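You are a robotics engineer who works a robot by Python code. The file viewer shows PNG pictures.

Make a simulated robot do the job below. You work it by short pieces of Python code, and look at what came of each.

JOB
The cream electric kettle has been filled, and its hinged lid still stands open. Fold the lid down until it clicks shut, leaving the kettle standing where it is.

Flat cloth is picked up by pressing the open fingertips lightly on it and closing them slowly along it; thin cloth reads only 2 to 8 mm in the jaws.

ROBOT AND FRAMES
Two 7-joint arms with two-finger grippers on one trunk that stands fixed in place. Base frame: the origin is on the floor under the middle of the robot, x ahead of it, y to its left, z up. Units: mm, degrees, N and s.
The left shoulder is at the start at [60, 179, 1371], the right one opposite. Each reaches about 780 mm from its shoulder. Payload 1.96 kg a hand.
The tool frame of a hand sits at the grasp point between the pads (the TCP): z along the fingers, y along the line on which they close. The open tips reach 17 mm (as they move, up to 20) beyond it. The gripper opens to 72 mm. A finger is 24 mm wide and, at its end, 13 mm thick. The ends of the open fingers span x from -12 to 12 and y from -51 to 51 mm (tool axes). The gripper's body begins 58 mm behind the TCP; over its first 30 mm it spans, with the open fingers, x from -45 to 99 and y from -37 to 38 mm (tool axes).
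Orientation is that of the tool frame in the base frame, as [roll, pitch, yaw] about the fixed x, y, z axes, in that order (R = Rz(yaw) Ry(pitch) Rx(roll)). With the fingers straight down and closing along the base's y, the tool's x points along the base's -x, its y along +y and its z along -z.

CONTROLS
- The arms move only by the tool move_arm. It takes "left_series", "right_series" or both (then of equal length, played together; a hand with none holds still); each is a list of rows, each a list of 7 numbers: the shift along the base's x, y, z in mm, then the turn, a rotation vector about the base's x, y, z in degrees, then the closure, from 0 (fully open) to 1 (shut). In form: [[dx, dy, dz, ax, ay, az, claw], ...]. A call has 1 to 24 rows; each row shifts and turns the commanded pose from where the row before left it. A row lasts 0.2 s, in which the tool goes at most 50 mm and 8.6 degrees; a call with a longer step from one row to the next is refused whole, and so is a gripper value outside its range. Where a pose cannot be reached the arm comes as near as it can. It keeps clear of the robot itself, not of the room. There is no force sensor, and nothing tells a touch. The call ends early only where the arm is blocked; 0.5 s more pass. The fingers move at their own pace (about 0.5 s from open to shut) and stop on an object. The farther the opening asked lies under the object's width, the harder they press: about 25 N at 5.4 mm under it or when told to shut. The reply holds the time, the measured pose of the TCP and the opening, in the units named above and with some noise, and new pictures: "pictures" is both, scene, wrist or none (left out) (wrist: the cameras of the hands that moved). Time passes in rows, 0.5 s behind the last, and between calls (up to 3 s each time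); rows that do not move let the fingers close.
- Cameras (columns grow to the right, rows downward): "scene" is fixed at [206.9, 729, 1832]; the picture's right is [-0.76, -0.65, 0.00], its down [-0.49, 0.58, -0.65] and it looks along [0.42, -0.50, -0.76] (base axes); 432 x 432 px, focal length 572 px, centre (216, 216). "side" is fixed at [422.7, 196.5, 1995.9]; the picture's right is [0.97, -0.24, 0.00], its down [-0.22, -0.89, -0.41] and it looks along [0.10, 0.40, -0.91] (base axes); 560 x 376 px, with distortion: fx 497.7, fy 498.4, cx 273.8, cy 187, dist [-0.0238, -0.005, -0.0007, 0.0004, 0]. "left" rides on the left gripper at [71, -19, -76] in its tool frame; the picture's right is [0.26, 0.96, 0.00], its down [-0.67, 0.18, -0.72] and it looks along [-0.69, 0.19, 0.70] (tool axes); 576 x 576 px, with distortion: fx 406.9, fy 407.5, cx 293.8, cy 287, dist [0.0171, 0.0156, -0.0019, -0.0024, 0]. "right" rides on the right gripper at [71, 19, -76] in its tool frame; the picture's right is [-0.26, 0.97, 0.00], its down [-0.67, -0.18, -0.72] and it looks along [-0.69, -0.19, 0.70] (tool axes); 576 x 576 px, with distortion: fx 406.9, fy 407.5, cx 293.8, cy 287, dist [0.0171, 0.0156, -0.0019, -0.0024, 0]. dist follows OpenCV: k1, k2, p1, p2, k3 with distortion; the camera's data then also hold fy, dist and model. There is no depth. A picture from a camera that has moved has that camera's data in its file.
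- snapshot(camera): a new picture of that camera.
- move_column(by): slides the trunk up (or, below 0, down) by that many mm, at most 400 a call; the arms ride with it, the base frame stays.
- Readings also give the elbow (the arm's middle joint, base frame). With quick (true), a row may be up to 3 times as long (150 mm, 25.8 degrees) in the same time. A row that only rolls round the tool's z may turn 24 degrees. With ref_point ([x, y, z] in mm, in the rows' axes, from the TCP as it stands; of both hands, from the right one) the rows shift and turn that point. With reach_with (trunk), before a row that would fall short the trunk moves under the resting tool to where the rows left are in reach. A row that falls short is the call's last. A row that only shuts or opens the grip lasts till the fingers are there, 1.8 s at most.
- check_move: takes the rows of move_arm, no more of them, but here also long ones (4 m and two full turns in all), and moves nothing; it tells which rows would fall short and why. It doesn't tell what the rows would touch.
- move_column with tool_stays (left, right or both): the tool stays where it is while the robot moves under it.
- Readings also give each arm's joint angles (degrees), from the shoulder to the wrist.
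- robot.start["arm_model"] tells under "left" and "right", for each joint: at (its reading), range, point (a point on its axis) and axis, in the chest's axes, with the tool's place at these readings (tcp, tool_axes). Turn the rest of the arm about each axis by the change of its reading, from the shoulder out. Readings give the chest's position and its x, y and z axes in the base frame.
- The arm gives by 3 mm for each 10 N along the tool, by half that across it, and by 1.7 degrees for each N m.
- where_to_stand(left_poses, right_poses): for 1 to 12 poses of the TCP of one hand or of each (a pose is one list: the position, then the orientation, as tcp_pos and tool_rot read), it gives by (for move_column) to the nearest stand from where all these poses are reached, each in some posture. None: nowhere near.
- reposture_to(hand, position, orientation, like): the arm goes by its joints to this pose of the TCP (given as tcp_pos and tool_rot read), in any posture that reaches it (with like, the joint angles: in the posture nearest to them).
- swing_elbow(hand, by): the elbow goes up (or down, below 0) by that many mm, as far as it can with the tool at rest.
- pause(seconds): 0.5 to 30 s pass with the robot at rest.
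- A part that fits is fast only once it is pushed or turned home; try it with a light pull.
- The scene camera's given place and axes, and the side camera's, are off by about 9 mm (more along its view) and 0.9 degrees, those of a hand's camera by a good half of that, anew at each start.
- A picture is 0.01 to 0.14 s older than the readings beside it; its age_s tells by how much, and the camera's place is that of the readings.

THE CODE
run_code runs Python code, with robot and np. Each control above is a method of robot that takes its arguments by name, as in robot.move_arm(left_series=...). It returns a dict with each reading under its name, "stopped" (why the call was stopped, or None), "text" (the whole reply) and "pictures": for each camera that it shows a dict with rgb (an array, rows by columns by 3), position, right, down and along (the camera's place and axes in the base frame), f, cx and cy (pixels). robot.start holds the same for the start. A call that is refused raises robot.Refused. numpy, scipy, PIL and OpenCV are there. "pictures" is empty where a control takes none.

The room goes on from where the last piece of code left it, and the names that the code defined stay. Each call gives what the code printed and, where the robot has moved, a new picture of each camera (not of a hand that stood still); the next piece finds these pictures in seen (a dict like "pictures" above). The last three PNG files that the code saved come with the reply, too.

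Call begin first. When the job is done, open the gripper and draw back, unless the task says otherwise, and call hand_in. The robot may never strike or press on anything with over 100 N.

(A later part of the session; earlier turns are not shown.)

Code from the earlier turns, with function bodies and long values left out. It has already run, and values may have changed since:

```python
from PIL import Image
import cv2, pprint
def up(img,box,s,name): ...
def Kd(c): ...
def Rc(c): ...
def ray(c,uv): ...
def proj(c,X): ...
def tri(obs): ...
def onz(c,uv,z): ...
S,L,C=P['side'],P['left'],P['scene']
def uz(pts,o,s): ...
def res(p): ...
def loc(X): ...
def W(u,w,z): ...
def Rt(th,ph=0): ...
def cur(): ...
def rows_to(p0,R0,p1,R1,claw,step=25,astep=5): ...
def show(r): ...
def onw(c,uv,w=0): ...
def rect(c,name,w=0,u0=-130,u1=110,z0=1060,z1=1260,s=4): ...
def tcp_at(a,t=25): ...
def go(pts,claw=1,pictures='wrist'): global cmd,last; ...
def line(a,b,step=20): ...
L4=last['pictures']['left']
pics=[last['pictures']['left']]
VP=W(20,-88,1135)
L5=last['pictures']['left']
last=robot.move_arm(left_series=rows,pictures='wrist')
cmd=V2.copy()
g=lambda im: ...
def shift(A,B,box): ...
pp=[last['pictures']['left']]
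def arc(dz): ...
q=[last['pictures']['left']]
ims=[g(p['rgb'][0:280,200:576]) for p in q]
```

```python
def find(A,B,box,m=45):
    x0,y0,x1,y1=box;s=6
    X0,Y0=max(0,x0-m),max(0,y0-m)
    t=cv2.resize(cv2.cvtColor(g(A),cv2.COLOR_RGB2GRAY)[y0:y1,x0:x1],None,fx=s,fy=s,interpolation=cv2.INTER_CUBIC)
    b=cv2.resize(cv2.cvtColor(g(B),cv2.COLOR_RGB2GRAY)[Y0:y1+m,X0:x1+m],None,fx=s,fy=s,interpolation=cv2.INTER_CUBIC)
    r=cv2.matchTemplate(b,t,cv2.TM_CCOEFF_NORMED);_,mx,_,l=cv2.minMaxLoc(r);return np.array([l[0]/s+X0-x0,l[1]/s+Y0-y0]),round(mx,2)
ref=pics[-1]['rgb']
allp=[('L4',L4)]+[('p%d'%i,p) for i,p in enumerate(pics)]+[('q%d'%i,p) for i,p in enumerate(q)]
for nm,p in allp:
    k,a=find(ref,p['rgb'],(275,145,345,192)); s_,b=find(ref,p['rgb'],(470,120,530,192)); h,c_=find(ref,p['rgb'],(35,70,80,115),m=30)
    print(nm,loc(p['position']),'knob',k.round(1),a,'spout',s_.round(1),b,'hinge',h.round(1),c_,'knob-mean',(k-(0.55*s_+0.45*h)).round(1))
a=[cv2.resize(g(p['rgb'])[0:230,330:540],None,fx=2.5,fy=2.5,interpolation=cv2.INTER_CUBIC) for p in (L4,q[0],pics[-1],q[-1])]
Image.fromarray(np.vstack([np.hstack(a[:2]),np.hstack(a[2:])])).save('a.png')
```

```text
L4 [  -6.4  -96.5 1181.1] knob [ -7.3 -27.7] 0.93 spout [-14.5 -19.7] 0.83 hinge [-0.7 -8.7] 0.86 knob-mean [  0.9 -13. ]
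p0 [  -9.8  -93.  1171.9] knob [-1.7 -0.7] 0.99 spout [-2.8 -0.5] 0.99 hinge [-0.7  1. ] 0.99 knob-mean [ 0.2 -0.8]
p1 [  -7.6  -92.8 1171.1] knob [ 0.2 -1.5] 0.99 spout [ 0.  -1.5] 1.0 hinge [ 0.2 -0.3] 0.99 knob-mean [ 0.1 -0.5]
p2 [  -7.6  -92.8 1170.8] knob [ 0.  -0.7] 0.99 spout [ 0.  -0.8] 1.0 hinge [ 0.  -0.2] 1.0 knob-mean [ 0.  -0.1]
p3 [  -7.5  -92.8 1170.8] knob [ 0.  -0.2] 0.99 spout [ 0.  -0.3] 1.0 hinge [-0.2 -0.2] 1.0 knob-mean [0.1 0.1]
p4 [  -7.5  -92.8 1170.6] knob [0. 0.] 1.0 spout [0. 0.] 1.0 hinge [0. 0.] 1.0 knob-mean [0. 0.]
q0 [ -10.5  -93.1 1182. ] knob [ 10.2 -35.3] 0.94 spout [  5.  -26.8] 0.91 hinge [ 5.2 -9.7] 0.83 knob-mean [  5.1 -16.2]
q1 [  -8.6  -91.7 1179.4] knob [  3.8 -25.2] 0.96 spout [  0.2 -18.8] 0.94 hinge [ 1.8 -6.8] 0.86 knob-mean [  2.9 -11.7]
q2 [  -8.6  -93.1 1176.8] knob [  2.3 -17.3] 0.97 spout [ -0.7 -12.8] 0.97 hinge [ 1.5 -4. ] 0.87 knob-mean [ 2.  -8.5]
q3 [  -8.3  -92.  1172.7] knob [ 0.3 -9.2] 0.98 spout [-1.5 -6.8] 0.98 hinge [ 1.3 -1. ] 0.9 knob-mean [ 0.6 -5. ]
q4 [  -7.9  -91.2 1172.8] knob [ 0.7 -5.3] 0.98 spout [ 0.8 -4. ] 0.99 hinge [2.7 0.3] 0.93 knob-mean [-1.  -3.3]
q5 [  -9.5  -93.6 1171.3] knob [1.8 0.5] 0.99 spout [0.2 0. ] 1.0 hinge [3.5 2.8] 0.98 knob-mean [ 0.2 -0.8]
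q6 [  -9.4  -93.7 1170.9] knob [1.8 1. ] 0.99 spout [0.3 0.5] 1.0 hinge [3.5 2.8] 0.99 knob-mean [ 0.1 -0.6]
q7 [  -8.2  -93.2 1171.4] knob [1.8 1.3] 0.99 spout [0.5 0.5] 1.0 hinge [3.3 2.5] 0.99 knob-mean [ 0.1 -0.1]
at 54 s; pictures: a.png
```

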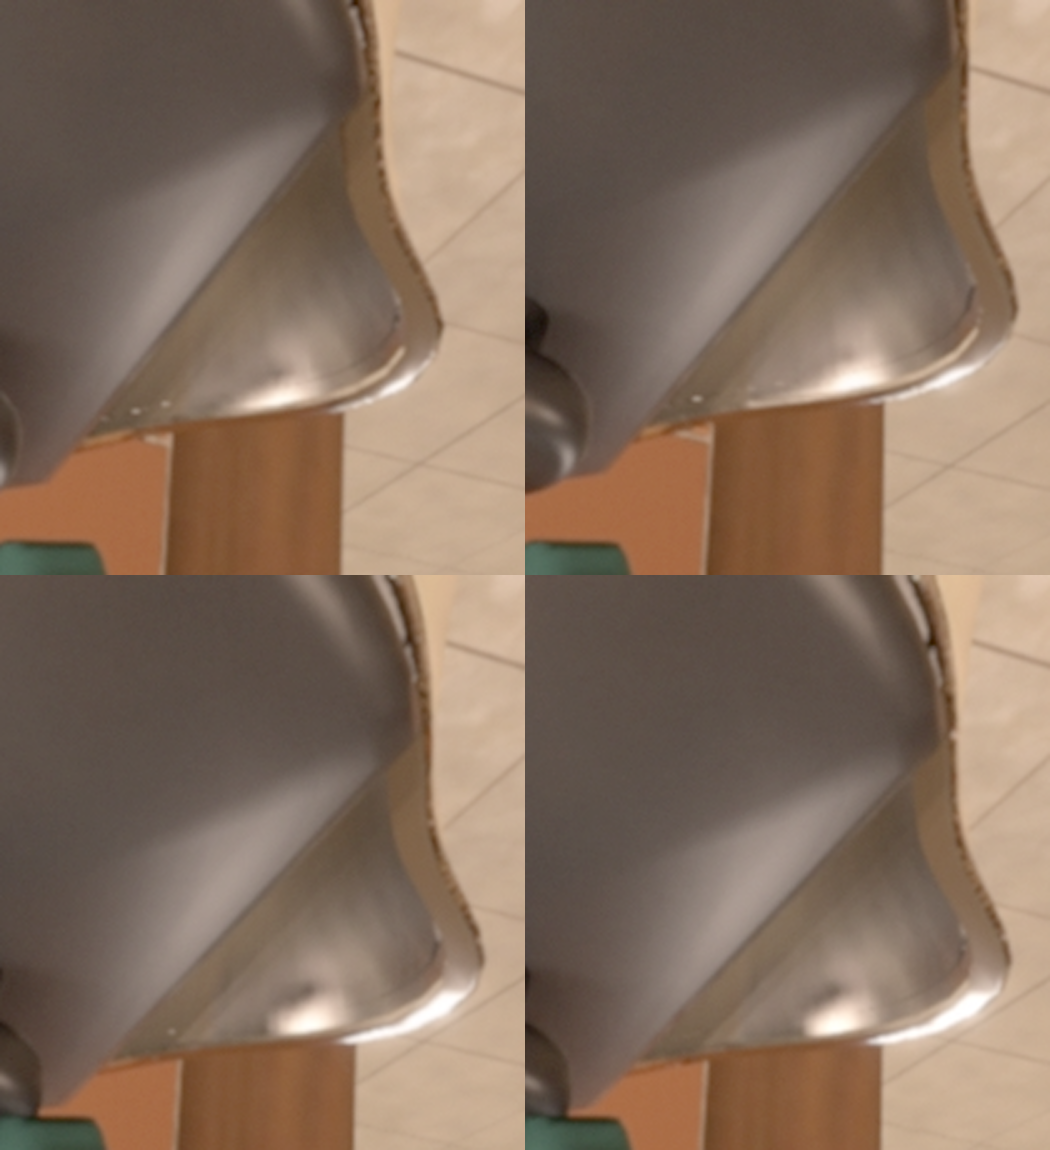

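```python
go([W(8,7,1133),W(8,7,1131)]+[W(8,7,1131)]*4)
p=last['pictures']['left']
print(find(ref,p['rgb'],(275,145,345,192)),find(ref,p['rgb'],(470,120,530,192)))
go([W(8,7,1136),W(8,7,1141),W(8,7,1150),W(8,5,1165),W(8,-10,1180)]+line(W(8,-10,1180),W(8,-100,1180)),pictures='none')
rows=rows_to(cmd,Rt(30),W(20,-100,1160),Rt(70),0)+rows_to(W(20,-100,1160),Rt(70),VP,Rt(70),0,step=15)
last=robot.move_arm(left_series=rows,pictures='wrist'); cmd=VP.copy(); show(last)
L7=last['pictures']['left']
rect(L7,'a.png',w=5,u0=-90,u1=90,z0=1060,z1=1140,s=7)
for nm,box in dict(knob=(228,125,285,165),spout=(375,90,420,128),hinge=(50,22,85,50)).items(): print(nm,find(L5['rgb'],L7['rgb'],box,m=20))
```

```text
stopped None tcp [535.5, 596.7, 1140.0] loc [  10.     6.5 1140. ] rot [179.6, 30.7, -135.2] gap 0.1 q [35.7, 65.6, -9.4, 59.6, 10.5, 24.8, -0.8] elbow [267.0, 335.0, 1450.4]
cmd [   8.    7. 1131.]
(array([1.5, 2. ]), 0.98) (array([0.83333333, 0.66666667]), 0.99)
stopped None tcp [458.4, 523.3, 1181.1] loc [  12.7  -99.9 1181.1] rot [179.6, 30.1, -135.3] gap 0.1 q [32.6, 39.6, -9.0, 99.5, 10.0, 11.2, -2.4] elbow [225.3, 287.7, 1555.5]
cmd [   8. -100. 1180.]
stopped None tcp [458.0, 538.9, 1135.7] loc [  24.   -89.2 1135.7] rot [179.3, 70.2, -135.5] gap 71.6 q [39.0, 55.8, -1.6, 109.0, 5.6, -55.1, -0.4] elbow [246.6, 333.6, 1493.5]
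knob (array([2.33333333, 0.83333333]), 0.99)
spout (array([2.16666667, 0.83333333]), 0.98)
hinge (array([3.83333333, 2.        ]), 0.99)
at 61 s; pictures: scene, left, side, a.png
```

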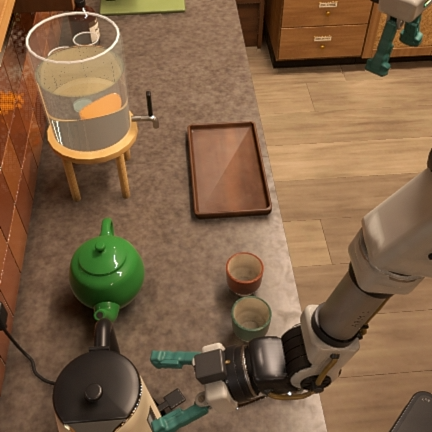

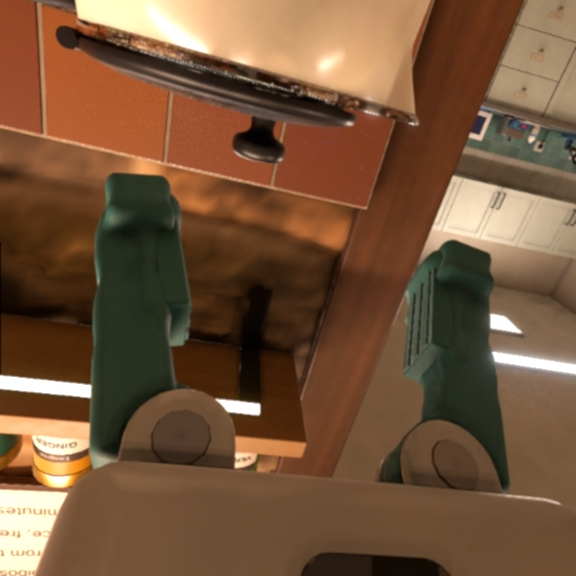

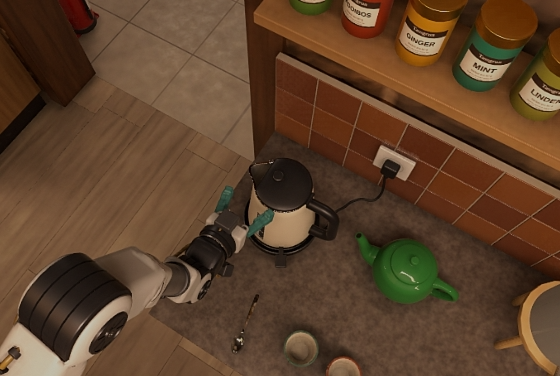

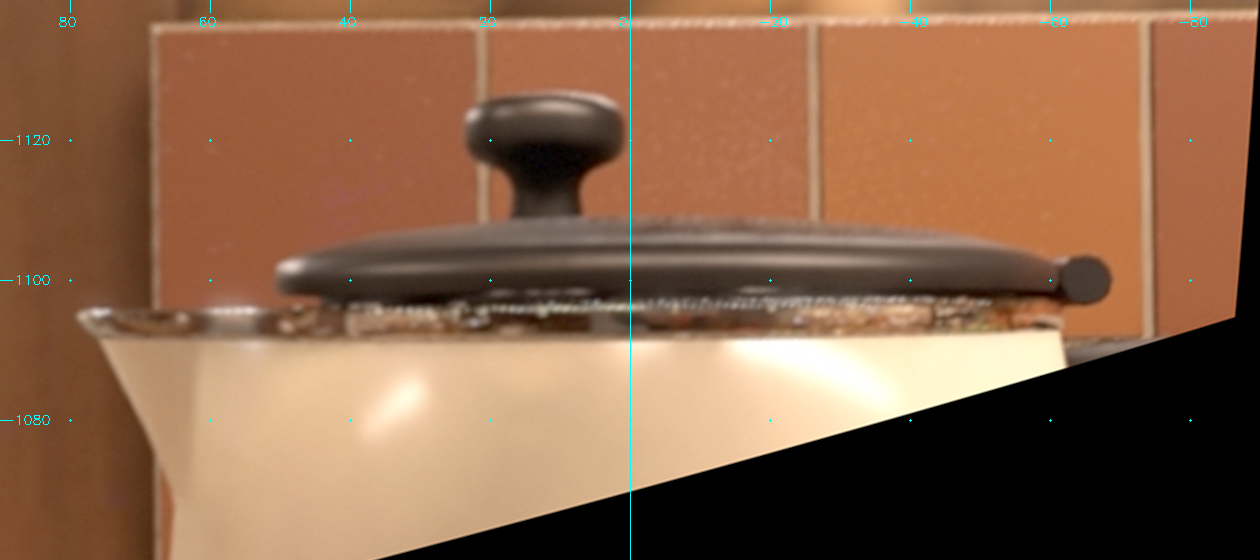

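```python
E=W(25,-250,1260)
rows=rows_to(cmd,Rt(70),W(20,-150,1170),Rt(60),0)+rows_to(W(20,-150,1170),Rt(60),E,Rt(25),0)
print(robot.check_move(left_series=rows)['text'])
last=robot.move_arm(left_series=rows); cmd=E.copy(); show(last)
robot.pause(seconds=2)
S2=robot.snapshot(camera='side')['pictures']['side']
a=[cv2.resize(g(p['rgb'])[140:280,230:350],None,fx=5,fy=5,interpolation=cv2.INTER_CUBIC) for p in (S,S2)]
Image.fromarray(np.hstack(a)).save('a.png')
for nm,box in dict(handle=(318,205,342,242),window=(252,210,270,242),switch=(272,248,292,270)).items(): print(nm,find(S['rgb'],S2['rgb'],box,m=10))
```

```text
every row is in reach
stopped None tcp [340.9, 427.8, 1259.6] loc [  28.2 -250.5 1259.6] rot [179.5, 25.1, -135.0] gap 71.6 q [-0.2, 5.7, -41.6, 132.8, 4.6, 17.8, 0.7] elbow [110.1, 202.1, 1636.5]
handle (array([0., 0.]), 0.99)
window (array([-0.16666667, -0.16666667]), 0.99)
switch (array([-0.16666667,  0.        ]), 0.98)
at 65 s; pictures: scene, left, side, a.png
```

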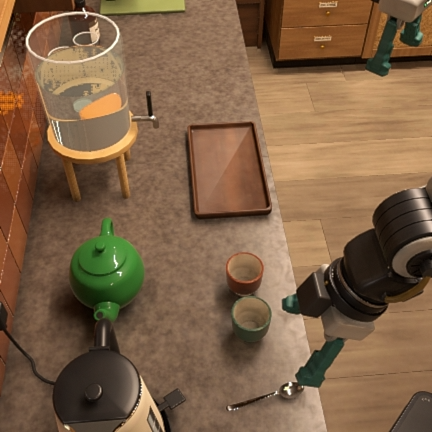

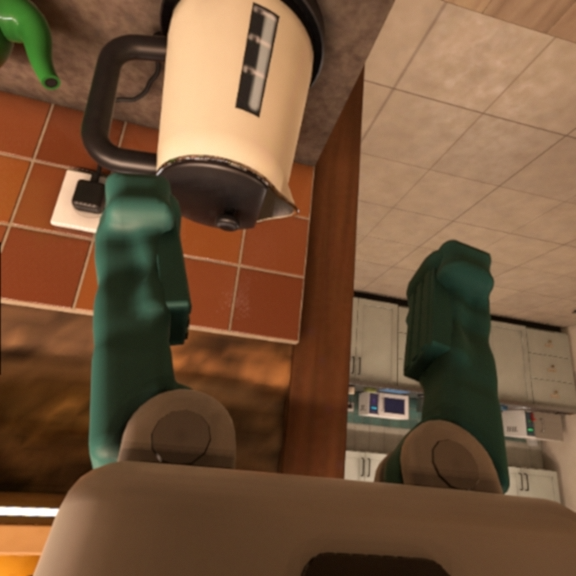

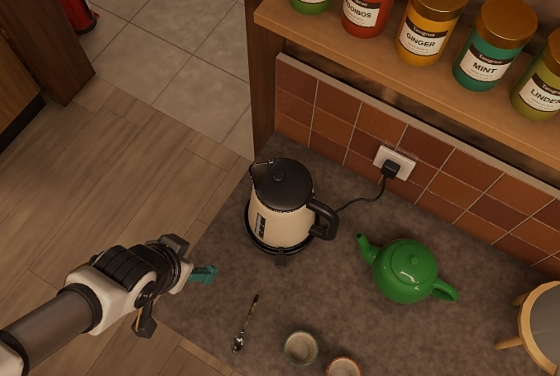

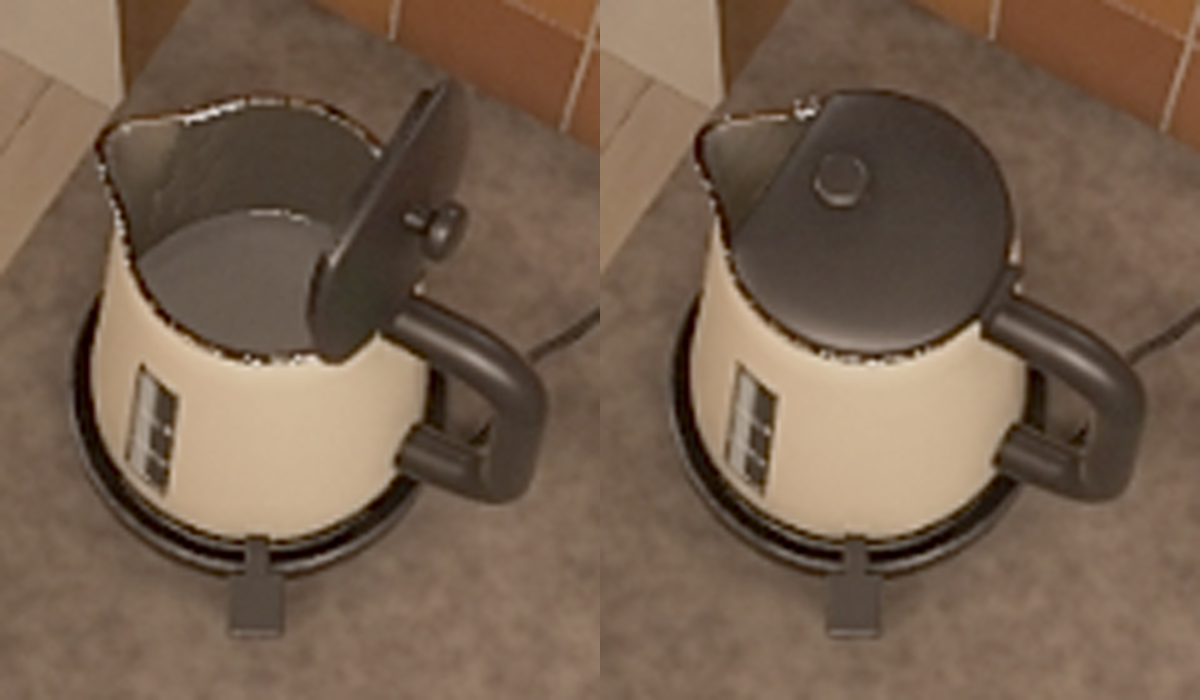

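Request:
hand_in()

```text
Handed in.
```

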